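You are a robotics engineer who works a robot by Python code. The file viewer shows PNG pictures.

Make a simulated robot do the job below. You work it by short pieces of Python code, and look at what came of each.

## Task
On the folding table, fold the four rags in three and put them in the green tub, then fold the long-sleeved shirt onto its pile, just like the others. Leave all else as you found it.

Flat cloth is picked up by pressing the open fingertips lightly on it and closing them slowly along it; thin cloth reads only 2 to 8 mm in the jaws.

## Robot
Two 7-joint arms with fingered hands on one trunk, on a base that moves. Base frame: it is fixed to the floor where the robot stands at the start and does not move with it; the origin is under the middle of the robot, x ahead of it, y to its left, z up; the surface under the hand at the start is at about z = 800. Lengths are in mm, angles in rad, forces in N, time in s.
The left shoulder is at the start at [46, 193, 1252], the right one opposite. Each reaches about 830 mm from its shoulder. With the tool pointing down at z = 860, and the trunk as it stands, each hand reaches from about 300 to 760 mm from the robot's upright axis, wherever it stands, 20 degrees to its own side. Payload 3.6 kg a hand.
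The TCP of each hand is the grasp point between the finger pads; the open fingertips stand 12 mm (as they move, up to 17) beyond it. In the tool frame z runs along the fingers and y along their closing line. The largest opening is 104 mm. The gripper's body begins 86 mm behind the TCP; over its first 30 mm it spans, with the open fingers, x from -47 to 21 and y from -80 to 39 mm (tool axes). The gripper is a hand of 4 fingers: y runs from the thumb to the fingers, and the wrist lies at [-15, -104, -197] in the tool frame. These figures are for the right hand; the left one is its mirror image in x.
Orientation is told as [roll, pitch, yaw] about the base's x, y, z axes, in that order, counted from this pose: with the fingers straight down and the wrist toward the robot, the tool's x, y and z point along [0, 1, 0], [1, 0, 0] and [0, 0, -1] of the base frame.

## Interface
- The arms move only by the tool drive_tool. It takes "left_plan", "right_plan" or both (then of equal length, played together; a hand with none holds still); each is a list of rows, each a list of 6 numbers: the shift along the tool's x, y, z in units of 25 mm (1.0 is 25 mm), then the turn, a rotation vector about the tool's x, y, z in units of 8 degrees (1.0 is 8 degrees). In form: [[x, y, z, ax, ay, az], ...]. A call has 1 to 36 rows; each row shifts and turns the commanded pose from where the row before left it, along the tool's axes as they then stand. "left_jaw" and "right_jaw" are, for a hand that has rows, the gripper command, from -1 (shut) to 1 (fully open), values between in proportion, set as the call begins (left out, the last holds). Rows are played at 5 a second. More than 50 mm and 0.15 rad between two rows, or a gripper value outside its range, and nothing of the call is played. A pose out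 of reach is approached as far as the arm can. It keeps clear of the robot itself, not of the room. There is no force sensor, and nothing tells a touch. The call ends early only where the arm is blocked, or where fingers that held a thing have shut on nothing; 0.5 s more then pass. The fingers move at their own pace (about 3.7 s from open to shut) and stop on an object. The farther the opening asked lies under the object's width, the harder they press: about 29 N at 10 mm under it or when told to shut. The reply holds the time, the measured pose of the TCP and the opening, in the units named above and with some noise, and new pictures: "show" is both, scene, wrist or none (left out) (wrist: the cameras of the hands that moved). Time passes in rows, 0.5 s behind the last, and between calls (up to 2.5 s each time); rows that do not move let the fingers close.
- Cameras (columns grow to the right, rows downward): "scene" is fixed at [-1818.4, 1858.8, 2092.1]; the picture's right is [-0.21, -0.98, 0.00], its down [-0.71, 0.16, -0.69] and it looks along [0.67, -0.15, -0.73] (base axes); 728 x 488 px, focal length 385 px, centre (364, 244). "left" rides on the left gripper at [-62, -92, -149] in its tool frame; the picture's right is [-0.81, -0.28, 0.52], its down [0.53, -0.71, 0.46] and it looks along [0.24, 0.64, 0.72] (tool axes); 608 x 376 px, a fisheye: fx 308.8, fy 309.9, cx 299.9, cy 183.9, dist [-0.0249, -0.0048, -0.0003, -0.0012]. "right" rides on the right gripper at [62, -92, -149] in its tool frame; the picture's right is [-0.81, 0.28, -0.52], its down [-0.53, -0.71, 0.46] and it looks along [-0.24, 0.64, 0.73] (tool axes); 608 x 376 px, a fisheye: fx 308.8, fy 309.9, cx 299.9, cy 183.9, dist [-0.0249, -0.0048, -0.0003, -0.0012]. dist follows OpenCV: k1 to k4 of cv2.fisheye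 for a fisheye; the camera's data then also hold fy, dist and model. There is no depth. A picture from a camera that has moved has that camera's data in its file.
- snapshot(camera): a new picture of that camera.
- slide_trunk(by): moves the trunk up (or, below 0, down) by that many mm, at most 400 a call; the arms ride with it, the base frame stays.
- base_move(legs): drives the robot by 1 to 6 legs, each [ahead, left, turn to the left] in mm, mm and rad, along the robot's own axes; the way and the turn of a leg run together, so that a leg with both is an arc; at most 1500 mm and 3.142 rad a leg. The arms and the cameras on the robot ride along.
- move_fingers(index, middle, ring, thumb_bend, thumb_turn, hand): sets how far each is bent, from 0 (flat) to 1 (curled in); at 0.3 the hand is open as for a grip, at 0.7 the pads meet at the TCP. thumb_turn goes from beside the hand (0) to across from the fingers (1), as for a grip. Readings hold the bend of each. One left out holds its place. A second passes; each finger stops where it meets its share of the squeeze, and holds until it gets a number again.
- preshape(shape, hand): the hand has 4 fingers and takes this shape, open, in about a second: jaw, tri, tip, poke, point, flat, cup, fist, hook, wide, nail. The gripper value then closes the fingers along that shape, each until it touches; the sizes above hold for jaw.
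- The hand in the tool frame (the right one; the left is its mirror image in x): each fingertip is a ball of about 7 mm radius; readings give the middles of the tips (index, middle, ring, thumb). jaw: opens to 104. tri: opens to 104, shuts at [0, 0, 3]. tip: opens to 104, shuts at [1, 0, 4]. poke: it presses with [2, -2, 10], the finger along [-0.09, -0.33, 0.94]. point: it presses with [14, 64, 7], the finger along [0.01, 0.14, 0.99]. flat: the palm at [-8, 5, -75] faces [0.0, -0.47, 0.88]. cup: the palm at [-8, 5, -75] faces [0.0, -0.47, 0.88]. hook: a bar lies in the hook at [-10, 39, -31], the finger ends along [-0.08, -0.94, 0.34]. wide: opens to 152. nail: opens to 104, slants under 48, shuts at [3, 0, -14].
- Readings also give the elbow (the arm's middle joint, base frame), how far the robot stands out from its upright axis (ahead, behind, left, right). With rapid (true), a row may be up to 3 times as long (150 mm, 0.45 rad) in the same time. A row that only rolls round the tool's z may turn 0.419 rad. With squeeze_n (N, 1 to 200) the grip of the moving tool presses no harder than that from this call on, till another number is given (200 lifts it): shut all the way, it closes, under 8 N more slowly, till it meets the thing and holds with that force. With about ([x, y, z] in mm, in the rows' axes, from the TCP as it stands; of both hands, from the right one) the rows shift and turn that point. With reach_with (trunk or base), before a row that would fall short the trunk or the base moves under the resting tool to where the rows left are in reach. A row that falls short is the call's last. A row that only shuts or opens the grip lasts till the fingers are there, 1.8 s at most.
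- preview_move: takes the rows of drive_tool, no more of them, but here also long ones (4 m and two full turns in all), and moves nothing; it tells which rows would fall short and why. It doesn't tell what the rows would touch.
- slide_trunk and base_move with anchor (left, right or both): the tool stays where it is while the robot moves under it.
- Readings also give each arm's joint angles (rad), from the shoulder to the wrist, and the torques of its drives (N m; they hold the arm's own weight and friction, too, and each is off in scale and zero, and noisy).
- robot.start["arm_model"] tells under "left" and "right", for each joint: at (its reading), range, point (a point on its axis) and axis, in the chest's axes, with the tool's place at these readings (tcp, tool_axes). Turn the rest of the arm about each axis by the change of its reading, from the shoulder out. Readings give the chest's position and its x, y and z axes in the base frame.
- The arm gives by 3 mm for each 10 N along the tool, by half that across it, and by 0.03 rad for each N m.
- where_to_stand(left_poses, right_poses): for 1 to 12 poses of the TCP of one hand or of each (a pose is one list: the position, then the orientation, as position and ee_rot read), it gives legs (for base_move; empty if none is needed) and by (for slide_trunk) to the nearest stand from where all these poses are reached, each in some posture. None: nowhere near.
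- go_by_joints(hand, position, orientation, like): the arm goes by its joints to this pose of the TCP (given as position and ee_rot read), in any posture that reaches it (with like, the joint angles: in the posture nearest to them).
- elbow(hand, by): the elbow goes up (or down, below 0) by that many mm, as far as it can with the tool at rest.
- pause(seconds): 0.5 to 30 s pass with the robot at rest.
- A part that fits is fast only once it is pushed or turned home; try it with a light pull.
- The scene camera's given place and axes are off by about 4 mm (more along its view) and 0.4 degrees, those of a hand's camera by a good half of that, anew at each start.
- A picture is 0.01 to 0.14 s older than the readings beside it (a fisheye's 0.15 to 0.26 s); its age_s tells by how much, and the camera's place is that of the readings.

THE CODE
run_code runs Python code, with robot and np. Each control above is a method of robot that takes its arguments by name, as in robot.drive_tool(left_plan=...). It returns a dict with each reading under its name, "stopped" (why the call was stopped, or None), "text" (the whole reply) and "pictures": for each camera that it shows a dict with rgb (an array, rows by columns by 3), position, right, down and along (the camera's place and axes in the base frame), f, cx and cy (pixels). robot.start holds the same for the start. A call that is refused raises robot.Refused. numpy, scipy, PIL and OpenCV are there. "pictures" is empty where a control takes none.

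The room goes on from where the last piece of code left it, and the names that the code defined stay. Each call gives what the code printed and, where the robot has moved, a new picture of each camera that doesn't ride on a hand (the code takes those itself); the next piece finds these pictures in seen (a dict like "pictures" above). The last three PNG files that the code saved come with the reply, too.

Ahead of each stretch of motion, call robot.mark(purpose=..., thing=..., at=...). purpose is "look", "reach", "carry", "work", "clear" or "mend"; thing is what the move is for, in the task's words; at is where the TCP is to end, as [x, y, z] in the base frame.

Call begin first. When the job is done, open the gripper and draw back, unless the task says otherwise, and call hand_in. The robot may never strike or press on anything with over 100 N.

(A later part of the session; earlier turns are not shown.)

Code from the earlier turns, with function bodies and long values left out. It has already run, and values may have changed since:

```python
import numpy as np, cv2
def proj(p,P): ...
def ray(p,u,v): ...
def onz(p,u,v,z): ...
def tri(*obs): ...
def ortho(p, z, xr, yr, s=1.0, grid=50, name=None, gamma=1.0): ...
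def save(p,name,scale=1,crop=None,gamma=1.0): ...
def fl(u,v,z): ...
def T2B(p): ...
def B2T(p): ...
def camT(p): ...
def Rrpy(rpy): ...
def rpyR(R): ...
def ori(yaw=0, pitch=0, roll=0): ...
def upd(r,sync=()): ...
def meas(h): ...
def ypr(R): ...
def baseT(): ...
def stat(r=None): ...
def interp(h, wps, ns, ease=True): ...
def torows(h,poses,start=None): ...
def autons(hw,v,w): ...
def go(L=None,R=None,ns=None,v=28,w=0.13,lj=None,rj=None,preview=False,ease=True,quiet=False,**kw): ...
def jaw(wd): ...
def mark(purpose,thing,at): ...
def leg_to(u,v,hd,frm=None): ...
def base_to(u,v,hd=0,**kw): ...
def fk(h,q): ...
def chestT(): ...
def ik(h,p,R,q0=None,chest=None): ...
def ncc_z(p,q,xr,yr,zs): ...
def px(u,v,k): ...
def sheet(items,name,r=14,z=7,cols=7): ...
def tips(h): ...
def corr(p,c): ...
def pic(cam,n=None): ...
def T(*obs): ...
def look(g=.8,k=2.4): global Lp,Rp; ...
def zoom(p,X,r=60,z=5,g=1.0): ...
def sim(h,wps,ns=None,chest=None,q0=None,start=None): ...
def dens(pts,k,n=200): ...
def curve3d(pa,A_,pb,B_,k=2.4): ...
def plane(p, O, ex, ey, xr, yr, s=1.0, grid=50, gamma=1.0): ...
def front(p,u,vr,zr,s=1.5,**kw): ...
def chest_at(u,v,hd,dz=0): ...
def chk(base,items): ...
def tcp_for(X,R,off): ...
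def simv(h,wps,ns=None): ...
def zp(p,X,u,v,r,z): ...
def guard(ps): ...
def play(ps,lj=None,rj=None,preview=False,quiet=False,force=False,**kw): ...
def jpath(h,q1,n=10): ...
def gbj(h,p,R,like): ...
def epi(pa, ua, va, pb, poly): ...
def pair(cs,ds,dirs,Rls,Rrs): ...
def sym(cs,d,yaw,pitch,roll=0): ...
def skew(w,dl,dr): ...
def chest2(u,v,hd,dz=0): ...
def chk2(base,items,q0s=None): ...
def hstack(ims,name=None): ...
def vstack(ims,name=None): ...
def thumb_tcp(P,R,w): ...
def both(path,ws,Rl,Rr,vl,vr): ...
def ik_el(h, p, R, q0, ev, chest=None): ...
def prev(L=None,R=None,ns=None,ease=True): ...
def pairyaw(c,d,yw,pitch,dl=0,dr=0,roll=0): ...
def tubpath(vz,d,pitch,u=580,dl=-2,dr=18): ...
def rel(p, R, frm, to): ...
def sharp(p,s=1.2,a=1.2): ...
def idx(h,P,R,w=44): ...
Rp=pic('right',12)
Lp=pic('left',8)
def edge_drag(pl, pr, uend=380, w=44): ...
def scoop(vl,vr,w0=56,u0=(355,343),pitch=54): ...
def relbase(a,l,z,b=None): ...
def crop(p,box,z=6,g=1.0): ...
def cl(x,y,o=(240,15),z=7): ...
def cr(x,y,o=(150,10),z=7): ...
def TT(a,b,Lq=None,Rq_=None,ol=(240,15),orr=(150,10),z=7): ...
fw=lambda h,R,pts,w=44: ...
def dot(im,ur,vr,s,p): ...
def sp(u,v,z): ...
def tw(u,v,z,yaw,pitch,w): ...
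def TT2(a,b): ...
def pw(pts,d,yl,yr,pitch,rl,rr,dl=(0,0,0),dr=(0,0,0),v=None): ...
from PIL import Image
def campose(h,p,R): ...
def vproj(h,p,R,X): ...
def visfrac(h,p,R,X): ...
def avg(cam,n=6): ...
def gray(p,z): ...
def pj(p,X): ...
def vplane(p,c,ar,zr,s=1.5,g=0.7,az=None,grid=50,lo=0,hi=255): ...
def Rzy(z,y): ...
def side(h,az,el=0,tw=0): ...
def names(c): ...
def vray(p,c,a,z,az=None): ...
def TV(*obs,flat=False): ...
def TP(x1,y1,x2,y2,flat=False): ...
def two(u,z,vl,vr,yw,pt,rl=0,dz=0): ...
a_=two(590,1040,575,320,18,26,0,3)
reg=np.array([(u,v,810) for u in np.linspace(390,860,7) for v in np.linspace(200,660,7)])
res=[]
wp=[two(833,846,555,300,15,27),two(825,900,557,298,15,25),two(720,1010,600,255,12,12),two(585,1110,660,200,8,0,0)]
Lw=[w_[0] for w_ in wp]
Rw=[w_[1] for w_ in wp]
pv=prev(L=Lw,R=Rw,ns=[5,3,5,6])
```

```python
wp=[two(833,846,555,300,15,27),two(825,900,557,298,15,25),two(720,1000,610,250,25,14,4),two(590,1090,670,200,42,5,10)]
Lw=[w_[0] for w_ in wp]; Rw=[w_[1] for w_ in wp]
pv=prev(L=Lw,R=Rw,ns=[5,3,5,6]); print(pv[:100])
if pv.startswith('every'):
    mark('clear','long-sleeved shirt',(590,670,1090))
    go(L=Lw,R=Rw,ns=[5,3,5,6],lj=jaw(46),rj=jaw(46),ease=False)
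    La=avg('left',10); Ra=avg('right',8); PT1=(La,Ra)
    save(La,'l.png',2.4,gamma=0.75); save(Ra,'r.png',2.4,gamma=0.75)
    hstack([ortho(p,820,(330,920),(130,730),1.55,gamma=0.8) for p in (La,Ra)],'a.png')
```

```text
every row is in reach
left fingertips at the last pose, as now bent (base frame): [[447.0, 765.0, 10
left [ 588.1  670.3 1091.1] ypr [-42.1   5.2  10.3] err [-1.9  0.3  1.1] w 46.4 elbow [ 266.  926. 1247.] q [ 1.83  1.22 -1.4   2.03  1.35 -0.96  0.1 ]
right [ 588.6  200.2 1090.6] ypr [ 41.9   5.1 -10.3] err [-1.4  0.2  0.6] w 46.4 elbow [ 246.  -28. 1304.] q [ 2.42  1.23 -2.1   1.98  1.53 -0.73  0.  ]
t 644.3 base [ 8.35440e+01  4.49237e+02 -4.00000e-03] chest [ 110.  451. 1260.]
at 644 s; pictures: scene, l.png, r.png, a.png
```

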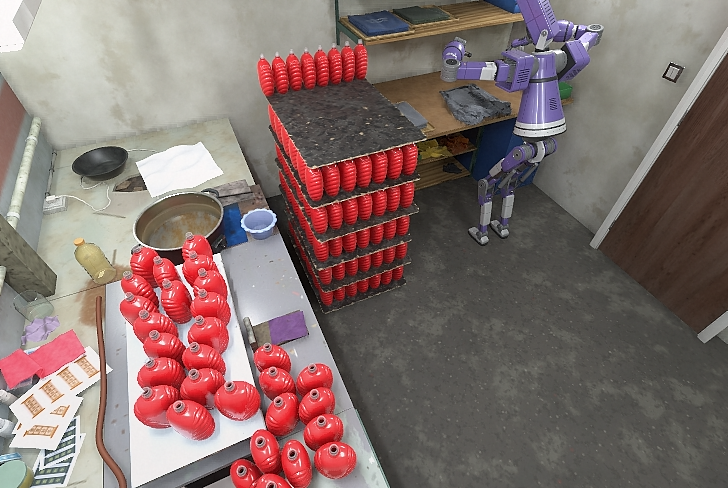

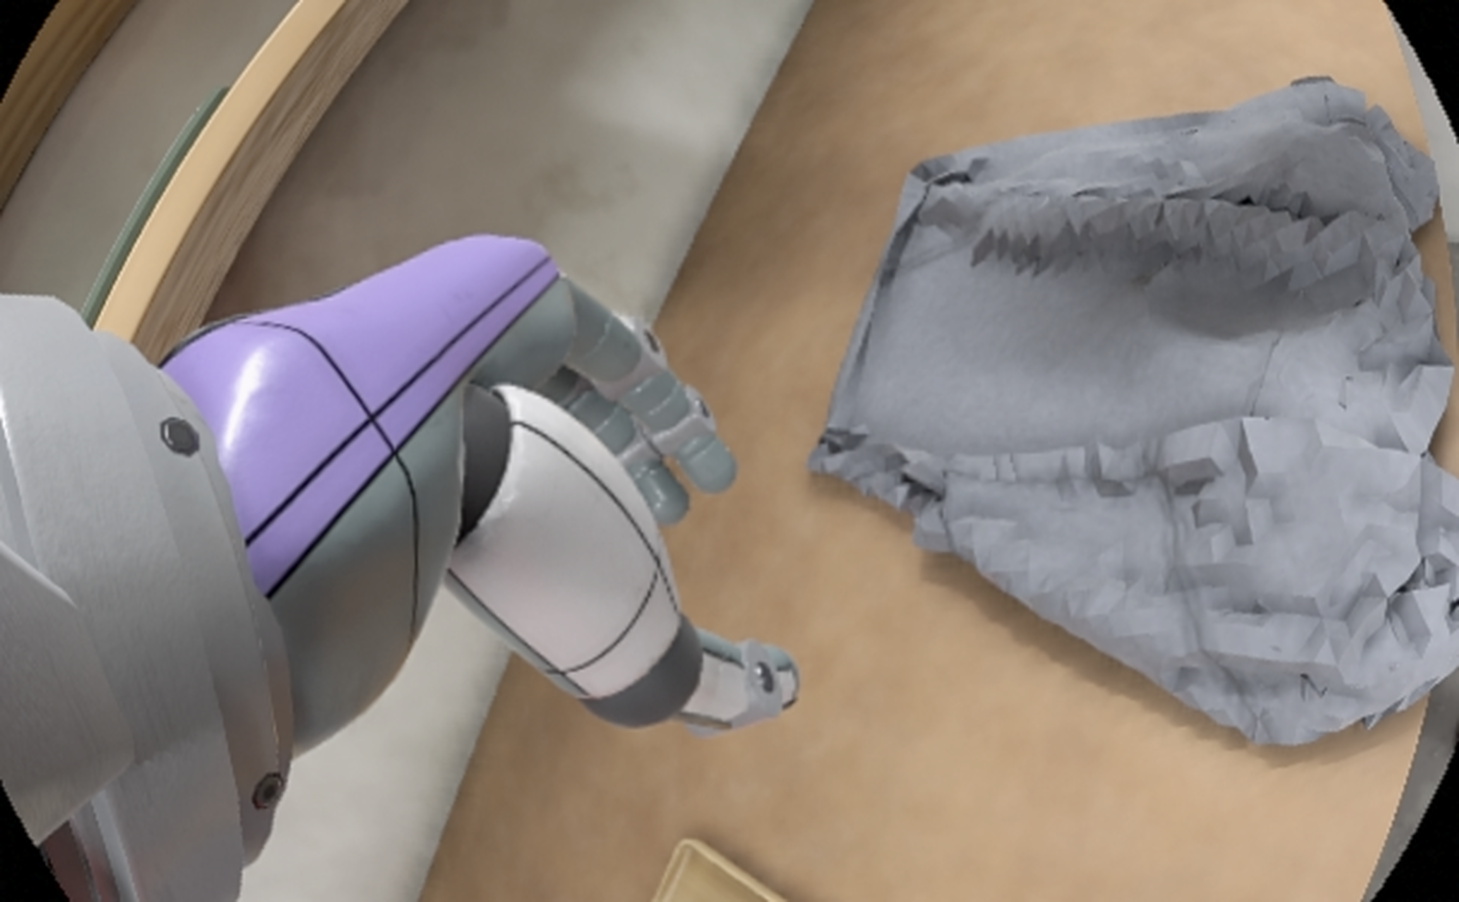

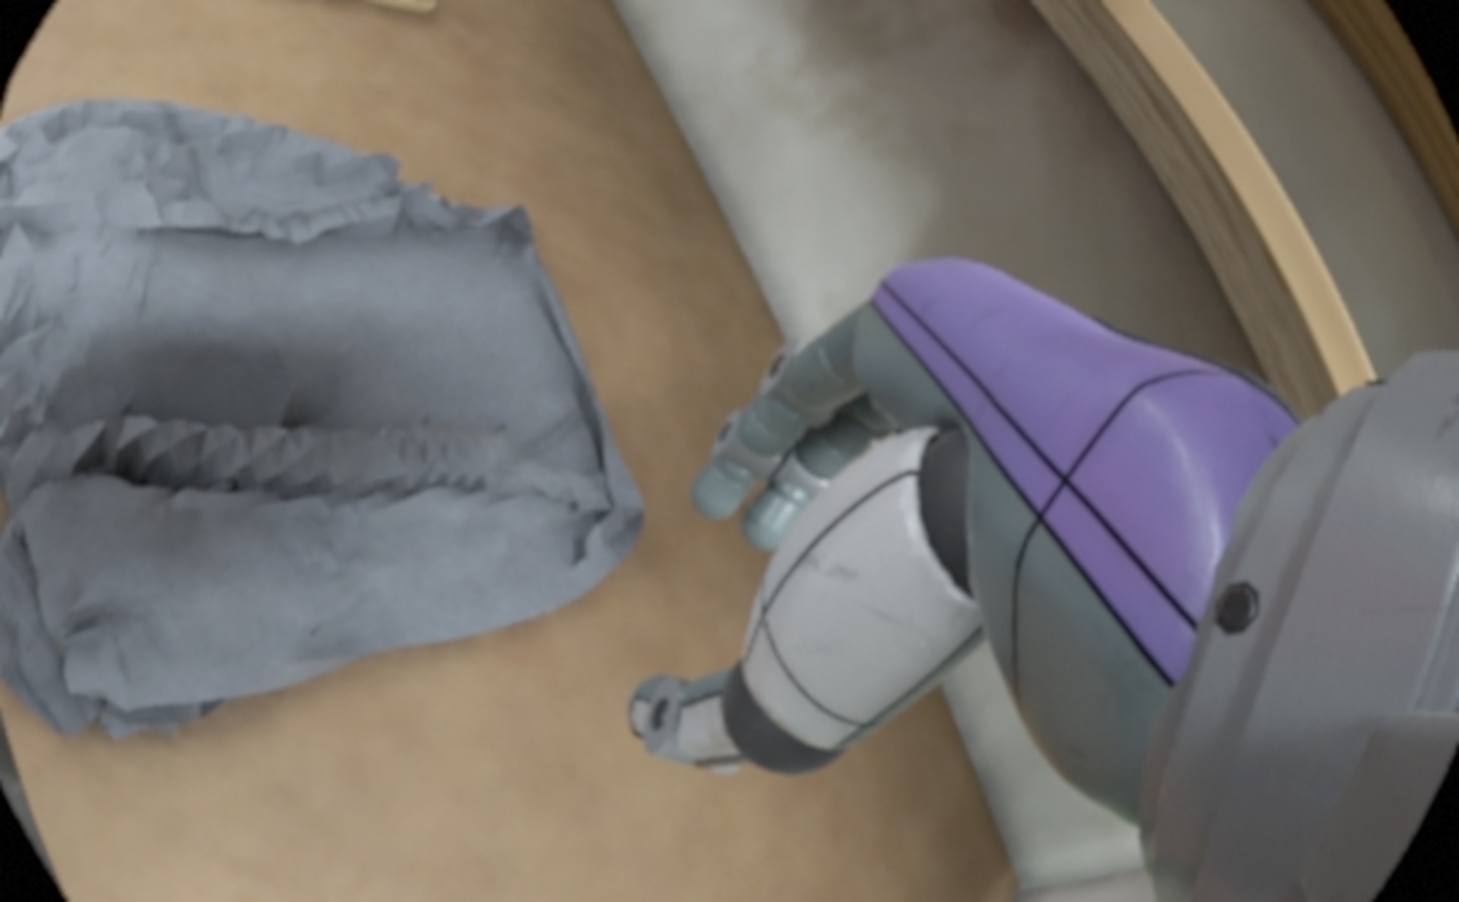

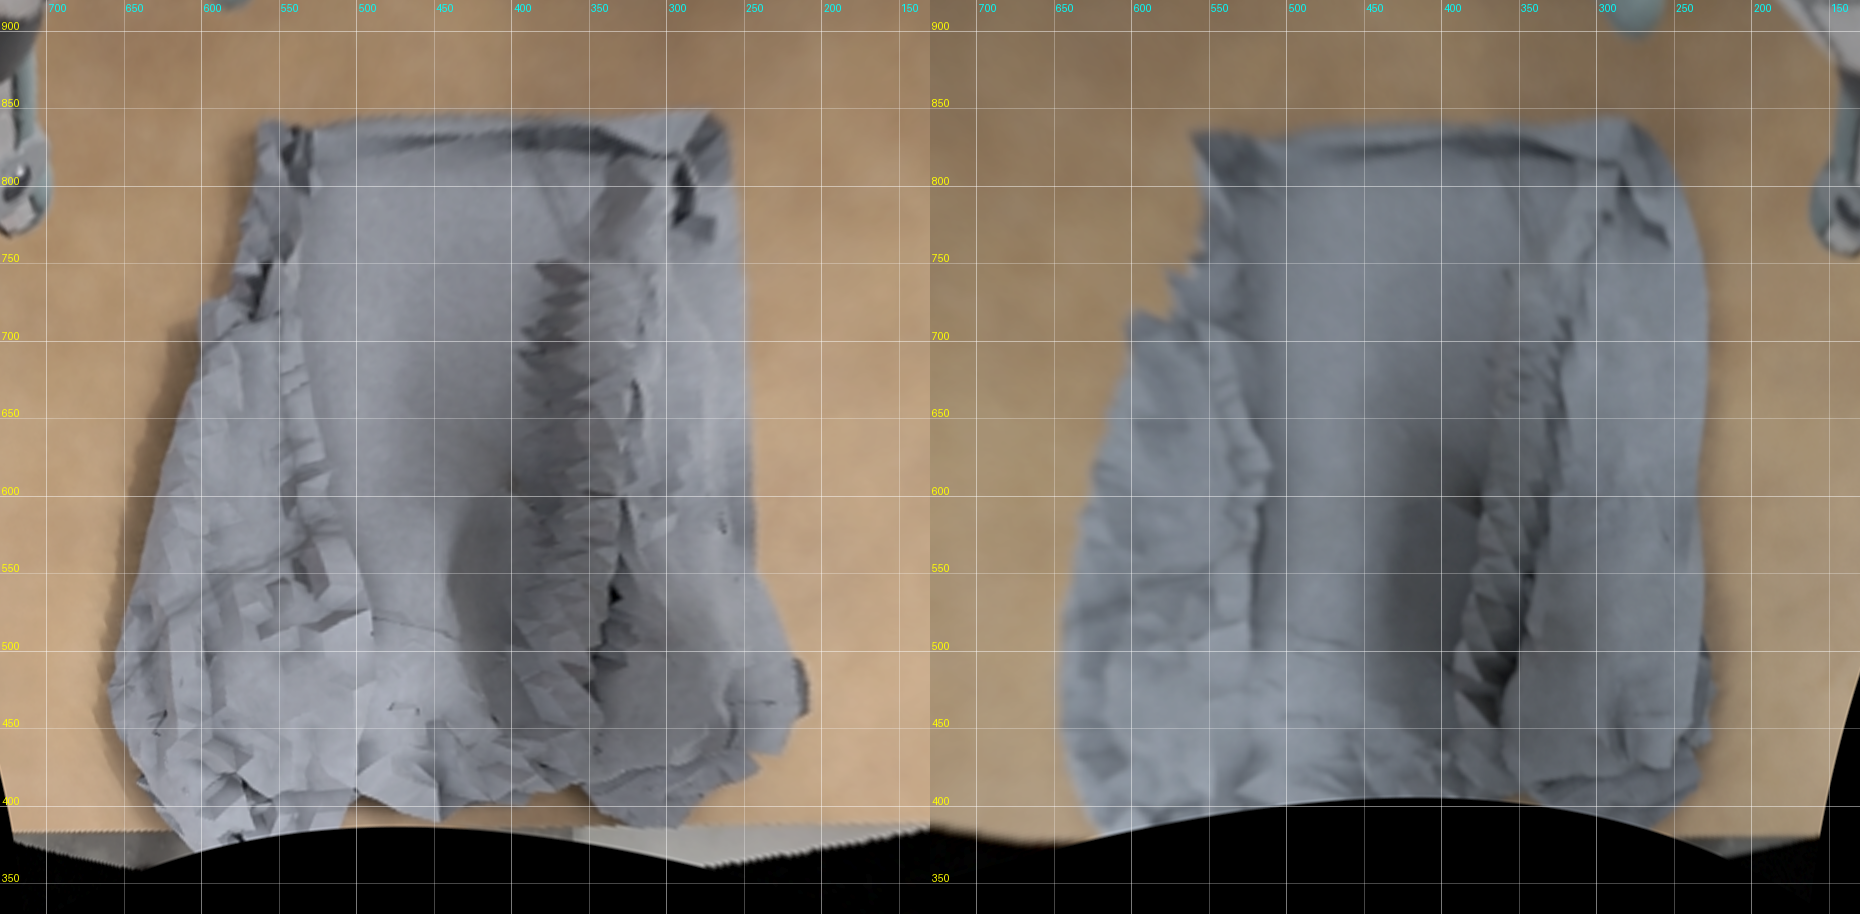

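```python
La,Ra=PT1
def enh(im,lo=60,hi=190):
    a=np.array(im).astype(float); return (255*np.clip((a-lo)/(hi-lo),0,1)).astype(np.uint8)
i1=enh(ortho(La,825,(480,860),(470,680),3.0,gamma=1.0),60,170); i2=enh(ortho(Ra,825,(480,860),(470,680),3.0,gamma=1.0),60,170)
Image.fromarray(np.hstack([i1,i2])).save('a.png')
i1=enh(ortho(La,825,(740,870),(250,590),4.0,gamma=1.0),50,170); i2=enh(ortho(Ra,825,(740,870),(250,590),4.0,gamma=1.0),50,170)
Image.fromarray(np.vstack([i1,i2])).save('b.png')
for yw in (30,45,60):
    chk2((83,449,0,0),[('left',(585,535,825),ori(yw,5,0))])
```

```text
base (83, 449, 0, 0)
   left (585, 535, 825) [30.  5.  0.] err 0.0 q [ 1.23  0.43 -1.48  1.66  0.22 -1.6   1.81] elb [ 360.  748. 1070.] wr [504. 506. 972.]
base (83, 449, 0, 0)
   left (585, 535, 825) [45.  5.  0.] err 0.0 q [ 1.27  0.34 -1.51  1.55  0.31 -1.74  2.02] elb [ 374.  719. 1074.] wr [515. 486. 972.]
base (83, 449, 0, 0)
   left (585, 535, 825) [60.  5.  0.] err 0.0 q [ 1.31  0.24 -1.52  1.4   0.44 -1.85  2.21] elb [ 386.  689. 1080.] wr [530. 469. 972.]
at 644 s; pictures: a.png, b.png
```

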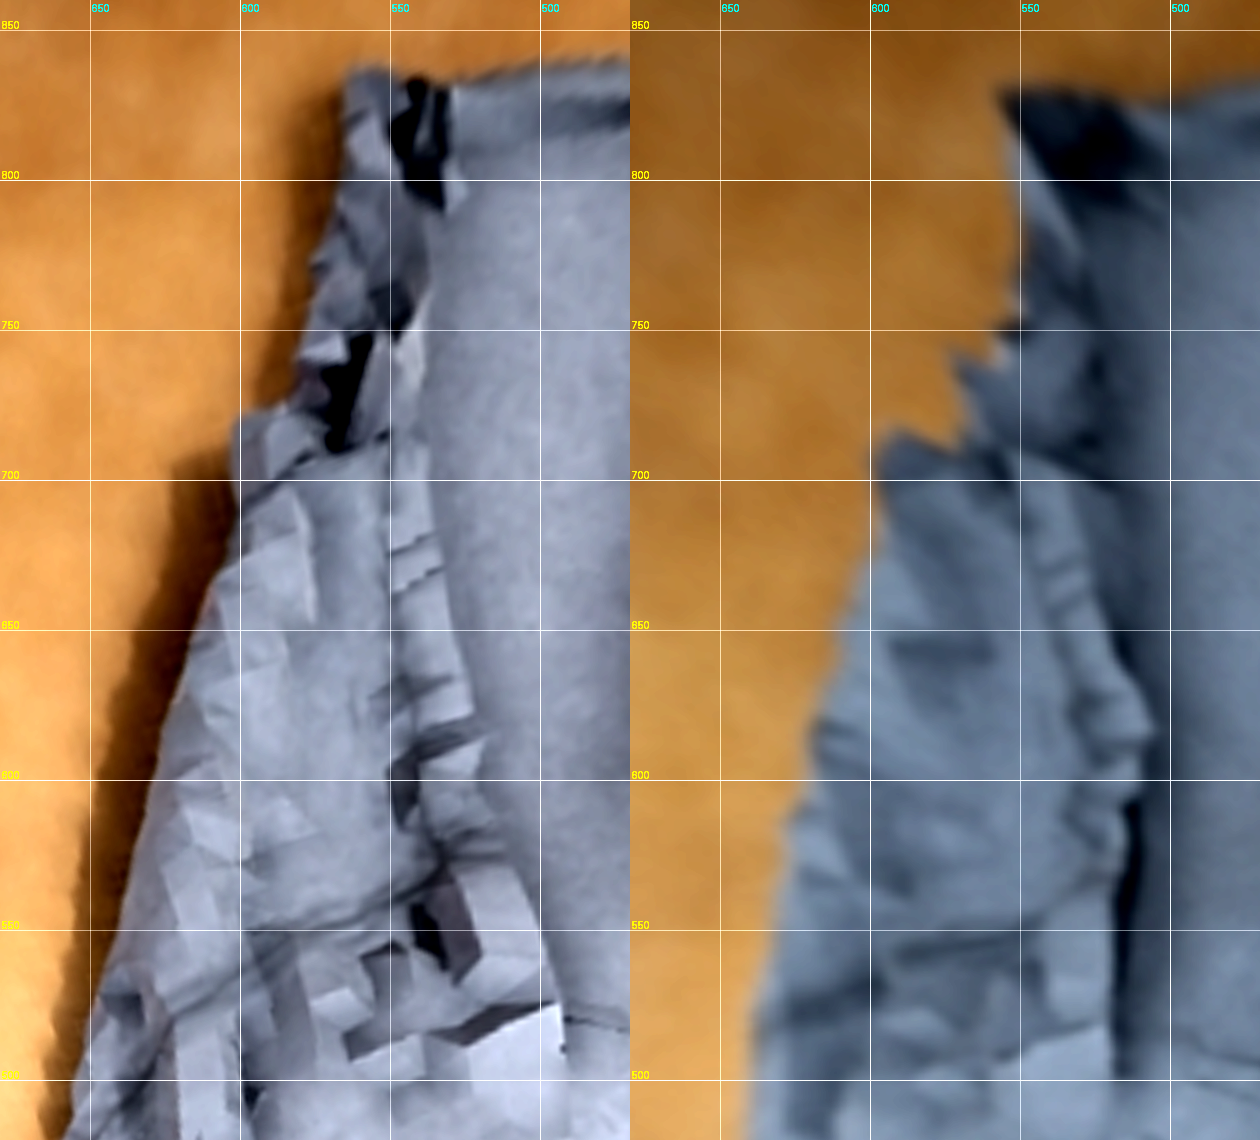

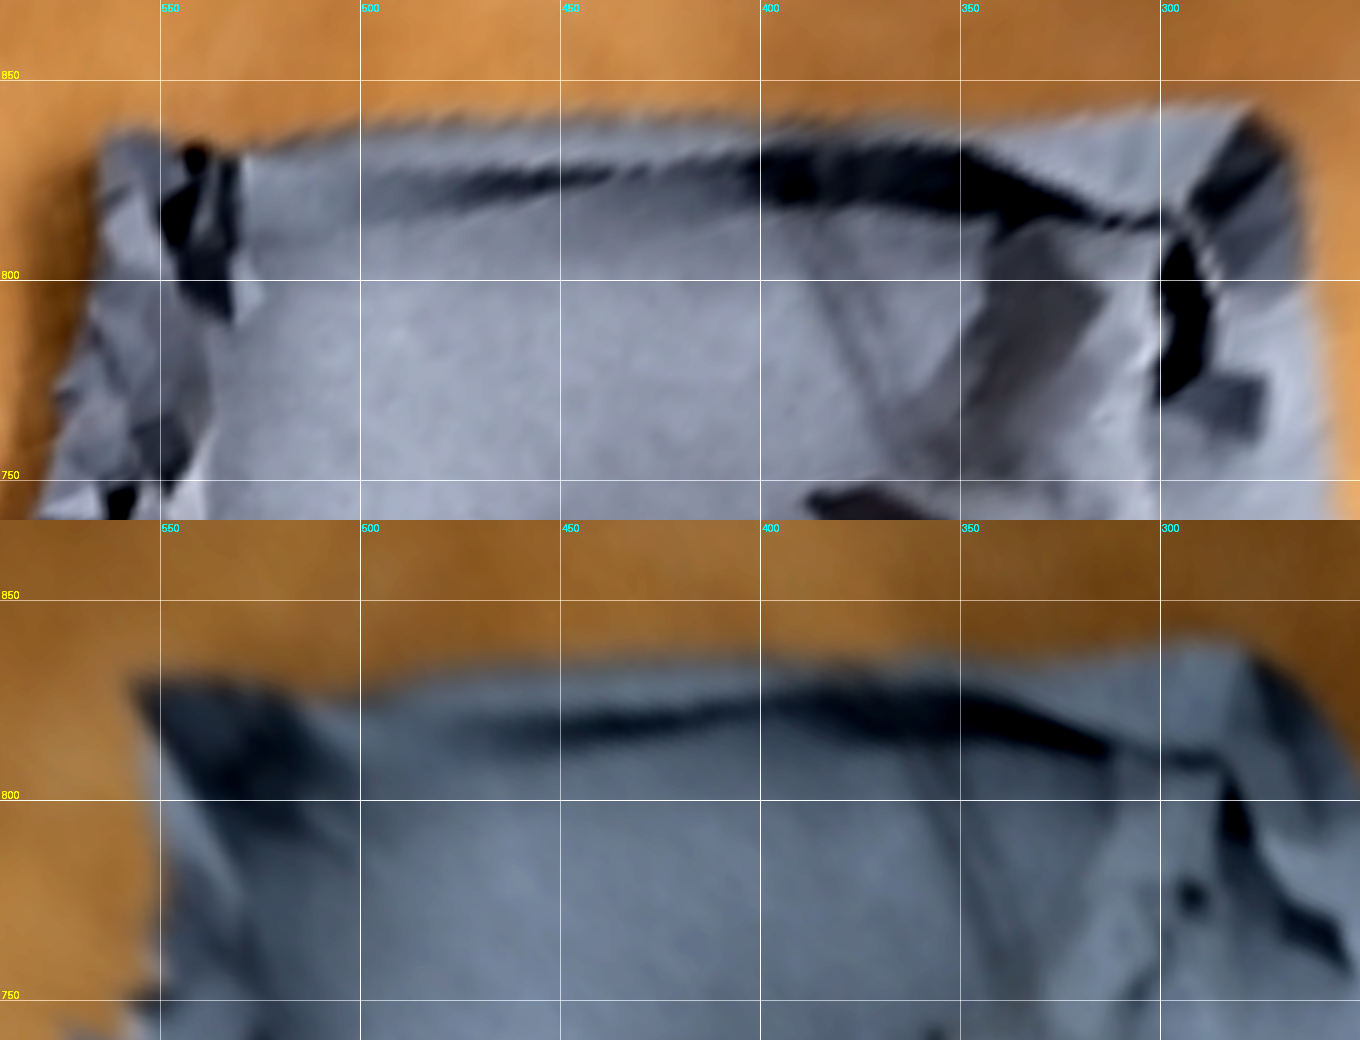

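```python
Rl=ori(58,4,0); Rr=ori(6,21,0)
Lw=[((585,590,960),ori(15,5,5)),((588,533,862),Rl)]; Rw=[((740,320,970),ori(20,14,-4)),((828,392,860),Rr)]
pv=prev(L=Lw,R=Rw,ns=[8,7]); print(pv[:300]); sim('left',Lw,[8,7]); sim('right',Rw,[8,7])
chk2((83.5,449,0,0),[('right',(833,392,813),Rr)])
for w_ in (Lw[-1],): print(campose('left',*w_)[0])
print(campose('right',*Rw[-1])[0])
```

```text
every row is in reach
left fingertips at the last pose, as now bent (base frame): [[487.0, 664.0, 861.0], [471.0, 670.0, 861.0], [455.0, 677.0, 866.0], [460.0, 609.0, 858.0]]
right fingertips at the last pose, as now bent (base frame): [[760.0, 561.0, 868.0], [765.0, 545.0, 868.0], [770.0, 529.0, 87
left maxerr 0.0 q [ 1.32  0.28 -1.43  1.51  0.43 -1.92  2.14] elbow [ 389.  700. 1087.] v range 700.0 923.0 zmin 1087.0 wrist [ 532.  472. 1010.]
right maxerr 0.0 q [ 1.51  0.05 -1.76  0.47  0.45 -0.33  1.29] elbow [ 416.  270. 1129.] v range -26.0 270.0 zmin 1129.0 wrist [709. 364. 978.]
base (83.5, 449, 0, 0)
   right (833, 392, 813) [ 6. 21.  0.] err 21.8 q [ 1.41 -0.07 -1.69  0.19  0.26 -0.18  1.39] elb [ 399.  309. 1103.] wr [696. 361. 937.]
[ 586.43733888  413.50026474 1004.2194479 ]
[682.99603606 439.10098259 966.13363219]
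at 644 s; pictures: scene
```

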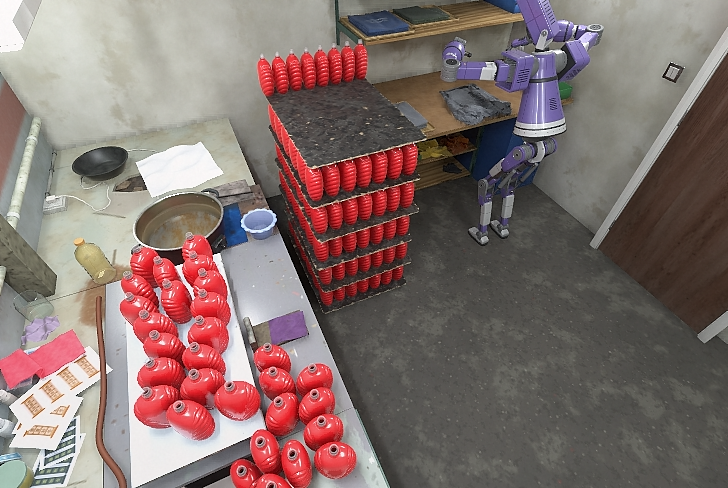

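```python
chk2((112,425,12,0),[('left',(589,533,821),Rl),('right',(833,392,813),ori(12,14,0)),('left',(700,700,900),ori(0,10,0))])
mark('reach','long-sleeved shirt',(589,533,821))
base_to(112,425,np.radians(12)); stat()
Lw=[((575,610,960),ori(25,5,5)),((588,533,858),Rl)]
pv=prev(L=Lw,ns=[8,7]); print(pv[:100]); sim('left',Lw,[8,7])
if pv.startswith('every'):
    go(L=Lw,ns=[8,7],lj=jaw(40)); look()
```

```text
base (112, 425, 12, 0)
   left (589, 533, 821) [58.  4. -0.] err 0.0 q [ 1.29  0.11 -1.56  1.38  0.37 -1.79  2.1 ] elb [ 366.  682. 1073.] wr [533. 472. 969.]
   right (833, 392, 813) [12. 14. -0.] err 0.0 q [ 1.42  0.4  -1.6   0.82  0.43 -0.45  1.2 ] elb [ 473.  209. 1113.] wr [732. 355. 944.]
   left (700, 700, 900) [ 0. 10.  0.] err 0.0 q [ 1.65  0.67 -1.75  1.44  0.63 -0.64  1.11] elb [ 327.  845. 1181.] wr [ 603.  715. 1039.]
left [ 556.4  752.2 1091.2] ypr [-29.3   5.1  10.2] err [0. 0. 0.] w 46.4 elbow [ 188.  930. 1247.] q [ 1.83  1.21 -1.4   2.02  1.35 -0.96  0.1 ]
right [ 659.8  294.3 1090.9] ypr [ 54.5   5.  -10.2] err [0. 0. 0.] w 46.4 elbow [ 376.   -3. 1304.] q [ 2.42  1.23 -2.1   1.98  1.53 -0.73  0.  ]
t 645.7 base [1.11736e+02 4.24440e+02 2.13000e-01] chest [ 137.  434. 1260.]
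left [ 556.4  752.2 1091.2] ypr [-29.3   5.1  10.2] err [0. 0. 0.] w 46.4 elbow [ 188.  930. 1247.] q [ 1.83  1.21 -1.4   2.02  1.35 -0.96  0.1 ]
right [ 659.8  294.3 1090.9] ypr [ 54.5   5.  -10.2] err [0. 0. 0.] w 46.4 elbow [ 376.   -3. 1304.] q [ 2.42  1.23 -2.1   1.98  1.53 -0.73  0.  ]
t 645.7 base [1.11736e+02 4.24440e+02 2.13000e-01] chest [ 137.  434. 1260.]
every row is in reach
left fingertips at the last pose, as now bent (base frame): [[489.0, 664.0, 85
left maxerr 0.0 q [ 1.32  0.12 -1.5   1.47  0.37 -1.88  2.06] elbow [ 369.  690. 1082.] v range 690.0 929.0 zmin 1082.0 wrist [ 532.  472. 1006.]
left [588.6 532.5 857.8] ypr [58.1  4.   0.1] err [ 0.6 -0.5 -0.2] w 38.6 elbow [ 371.  690. 1084.] q [ 1.33  0.12 -1.52  1.46  0.39 -1.88  2.08]
right [ 660.3  294.  1090.5] ypr [ 54.5   5.  -10.2] err [ 0.6 -0.2 -0.4] w 46.4 elbow [ 377.   -3. 1304.] q [ 2.42  1.23 -2.1   1.98  1.53 -0.73  0.  ]
t 649.2 base [1.11913e+02 4.24302e+02 2.13000e-01] chest [ 138.  433. 1259.]
at 649 s; pictures: scene, l.png, r.png
```

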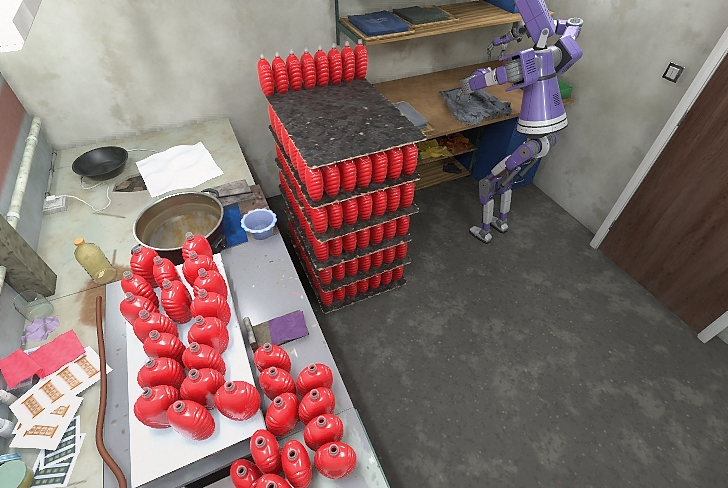

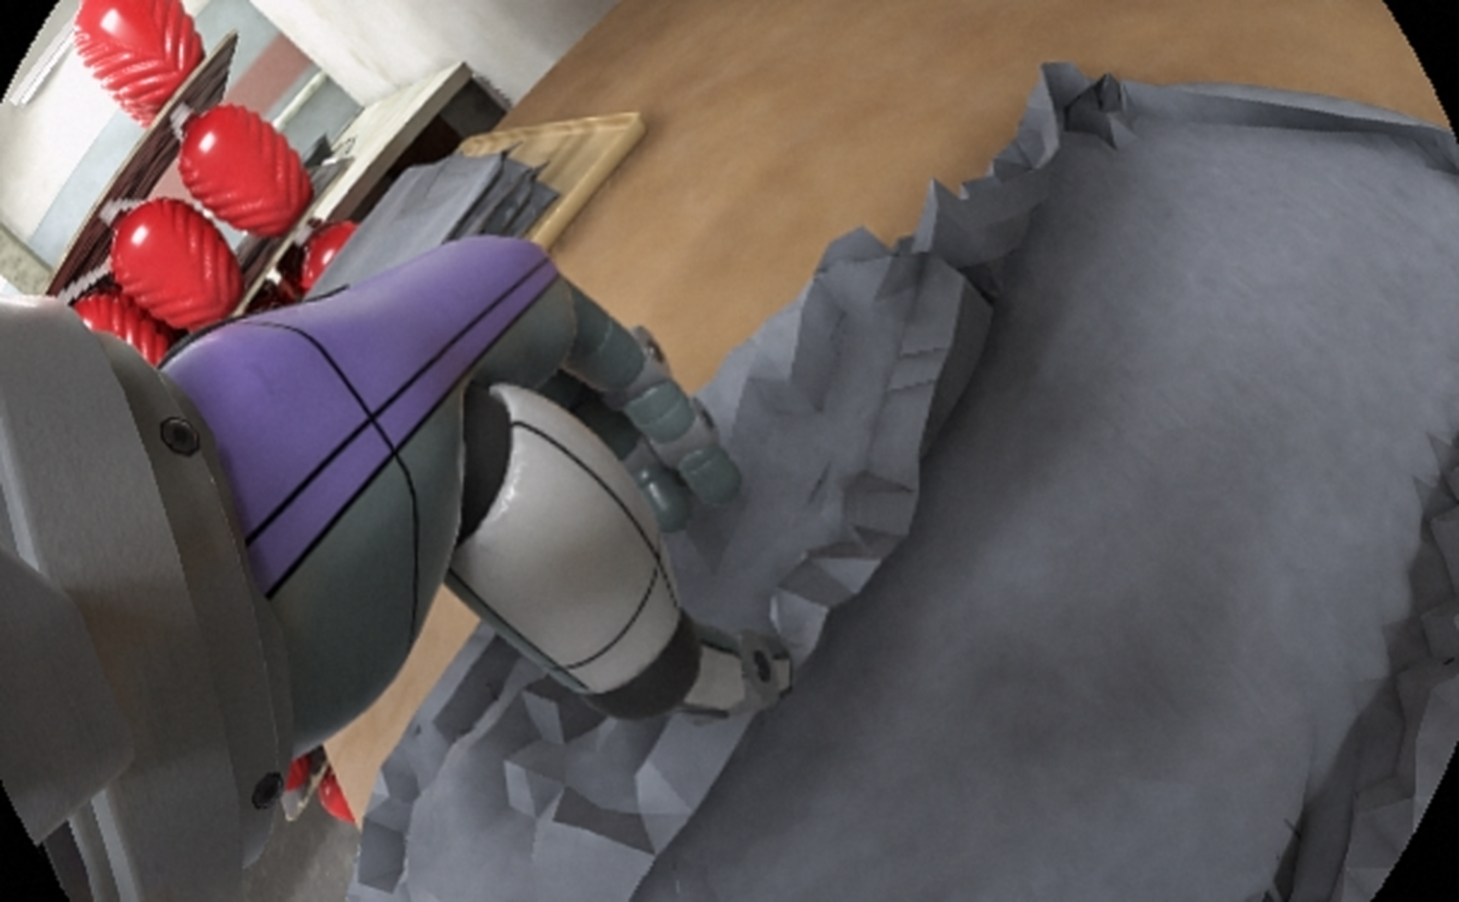

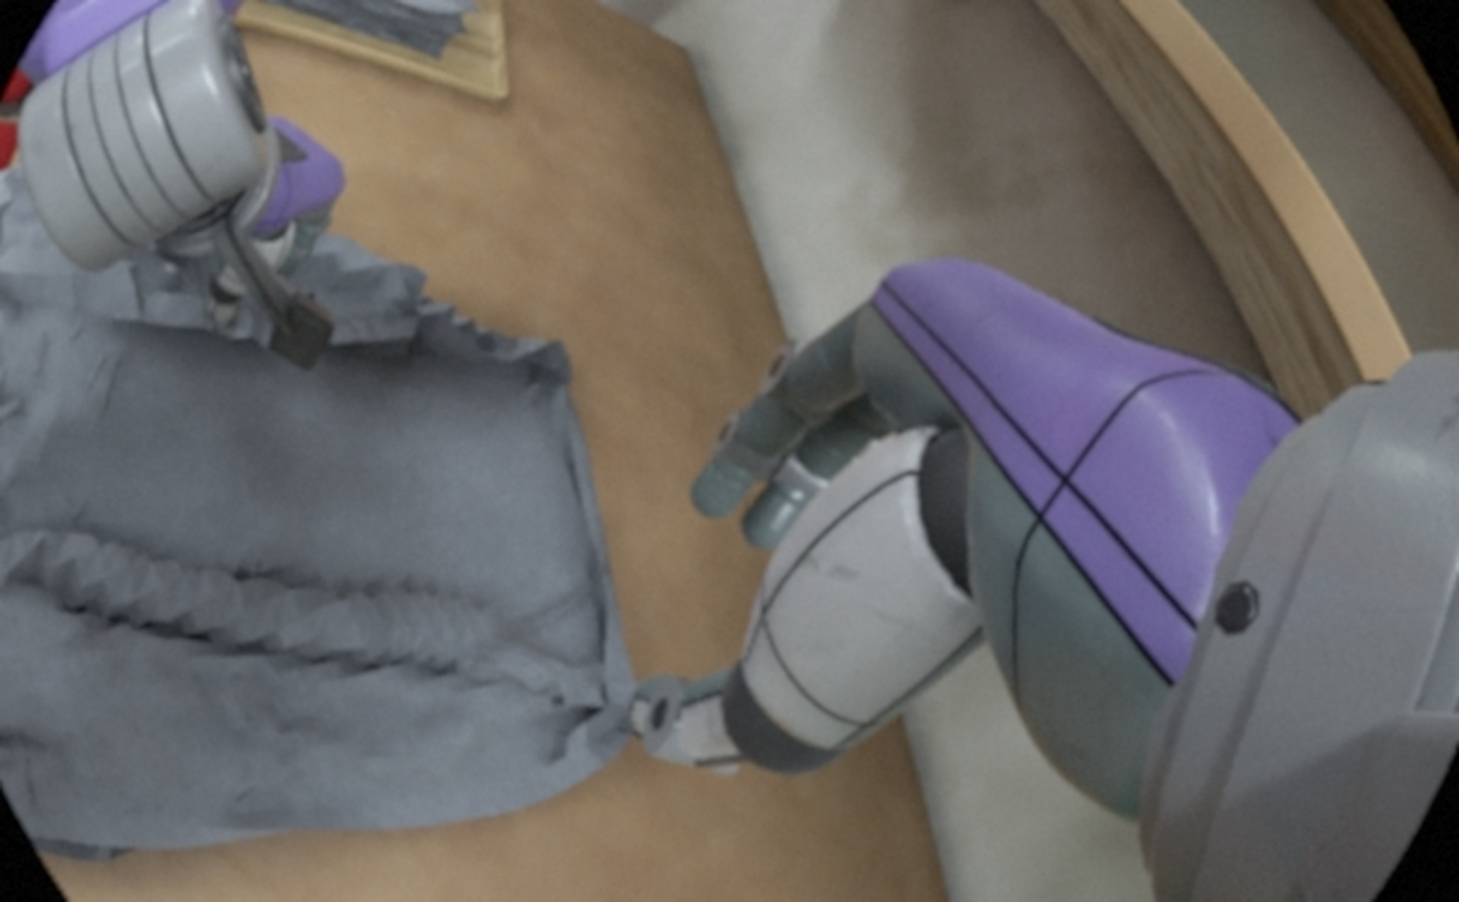

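```python
PT2=(Lp,Rp)
def oray(p,u,v,z): d=np.array([u,v,z],float)-p['position']; return p['position'],d/np.linalg.norm(d)
def TO(*obs):
    M=np.zeros((3,3)); bb=np.zeros(3); rs=[oray(*o) for o in obs]
    for o,d in rs: Q=np.eye(3)-np.outer(d,d); M+=Q; bb+=Q@o
    X=np.linalg.solve(M,bb); return np.round(X,1),[round(float(np.linalg.norm((np.eye(3)-np.outer(d,d))@(X-o))),1) for o,d in rs]
hstack([Image.fromarray(enh(ortho(p,825,(500,700),(470,620),4.5,gamma=1.0),40,170)) for p in (PT1[0],Lp)],'a.png')
```

```text
at 649 s; pictures: a.png
```

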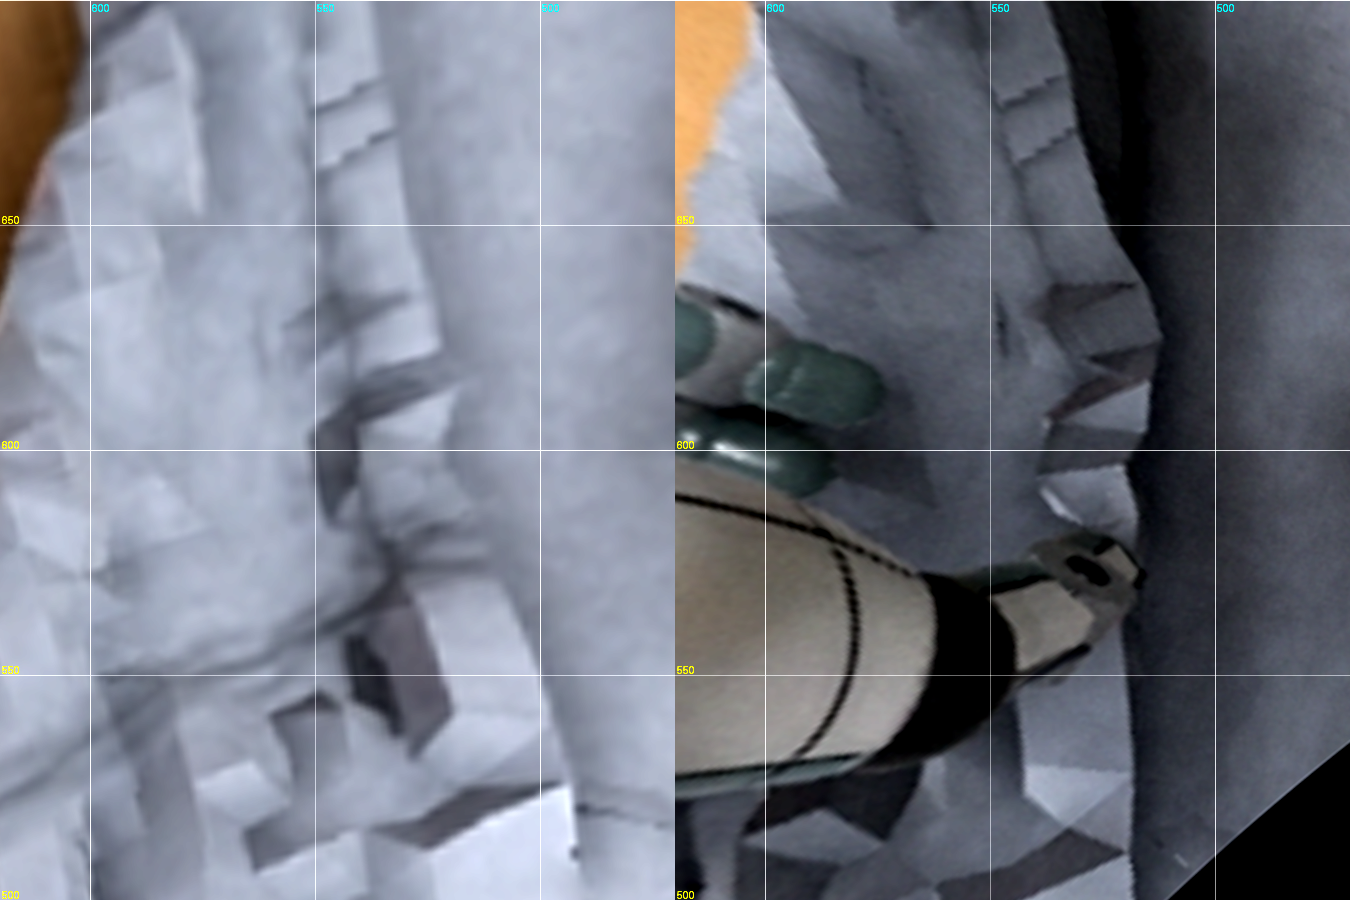

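```python
go(L=[((593,524,845),Rl),((594,524,821),Rl)],ns=[2,2],quiet=True)
go(L=[((596,528,820),Rl),((598,532,821),Rl)],ns=[3,4],lj=-1,squeeze_n=20,ease=False,quiet=True)
Lw=[((610,545,880),ori(50,8,0))]
go(L=Lw,ns=[3]); look()
```

```text
left [610.1 544.8 880.5] ypr [50.   7.8  0.1] err [ 0.1 -0.2  0.5] w 0.0 elbow [ 377.  706. 1102.] q [ 1.4   0.16 -1.56  1.52  0.36 -1.82  1.97]
right [ 660.2  294.2 1090.5] ypr [ 54.5   5.  -10.2] err [ 0.5 -0.1 -0.4] w 46.4 elbow [ 377.   -3. 1304.] q [ 2.42  1.23 -2.1   1.98  1.53 -0.73  0.  ]
t 653.5 base [1.11913e+02 4.24302e+02 2.13000e-01] chest [ 138.  434. 1260.]
at 654 s; pictures: scene, l.png, r.png
```

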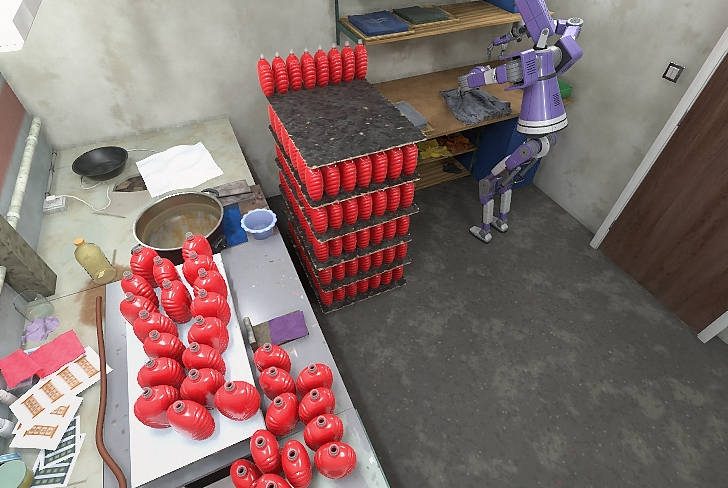

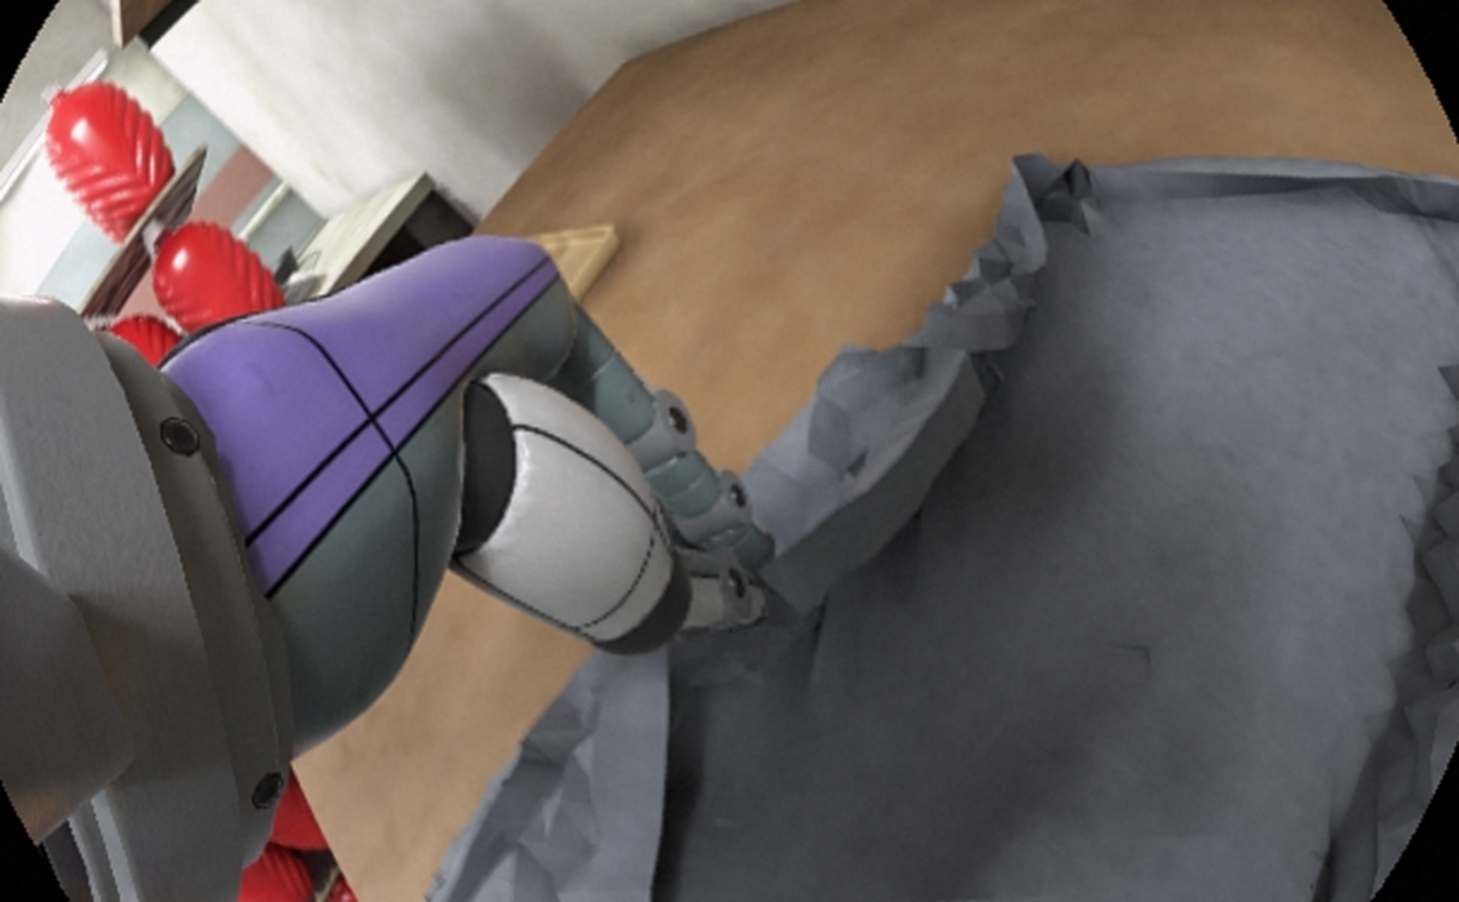

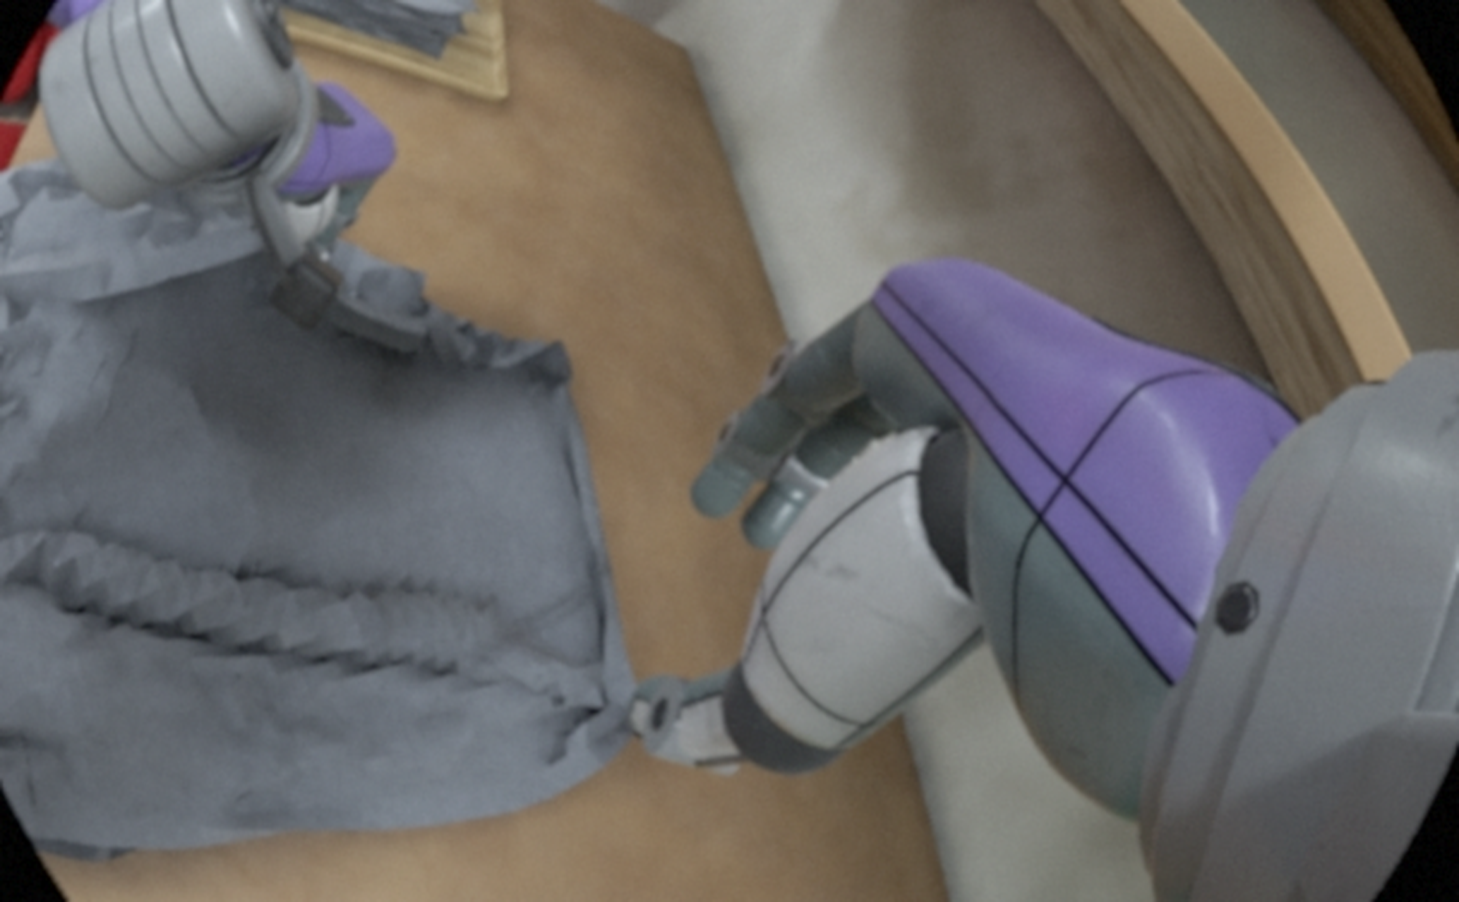

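```python
Rr=ori(8,12,0)
Lw=[((640,620,950),ori(30,10,0)),((690,730,935),ori(-5,14,0))]
Rw=[((740,330,980),ori(30,10,-4)),((826,390,856),Rr)]
pv=prev(L=Lw,R=Rw,ns=[6,7]); print(pv[:100]); sim('right',Rw+[((828,390,813),Rr)],[6,7,2])
if pv.startswith('every'):
    mark('reach','long-sleeved shirt',(826,390,856))
    go(L=Lw,R=Rw,ns=[6,7],rj=jaw(42)); look()
    hstack([Image.fromarray(enh(ortho(p,820,(740,880),(310,480),4.5,gamma=1.0),40,170)) for p in (Lp,Rp)],'a.png')
```

```text
every row is in reach
left fingertips at the last pose, as now bent (base frame): [[538.0, 844.0, 93
right maxerr 0.0 q [ 1.52  0.4  -1.84  0.86  0.5  -0.5   1.42] elbow [ 485.  214. 1134.] v range -2.0 214.0 zmin 1134.0 wrist [729. 361. 948.]
left [690.7 729.6 935.6] ypr [-5.1 14.2  0.1] err [ 0.7 -0.4  0.6] w 0.0 elbow [ 293.  876. 1188.] q [ 1.64  0.81 -1.67  1.53  0.68 -0.56  0.93]
right [826.4 389.5 855.7] ypr [ 8.1 11.9  0.1] err [ 0.4 -0.5 -0.3] w 42.7 elbow [ 491.  188. 1161.] q [ 1.61  0.49 -1.84  1.05  0.55 -0.6   1.38]
t 656.8 base [1.11913e+02 4.24302e+02 2.13000e-01] chest [ 138.  433. 1259.]
at 657 s; pictures: scene, l.png, r.png, a.png
```

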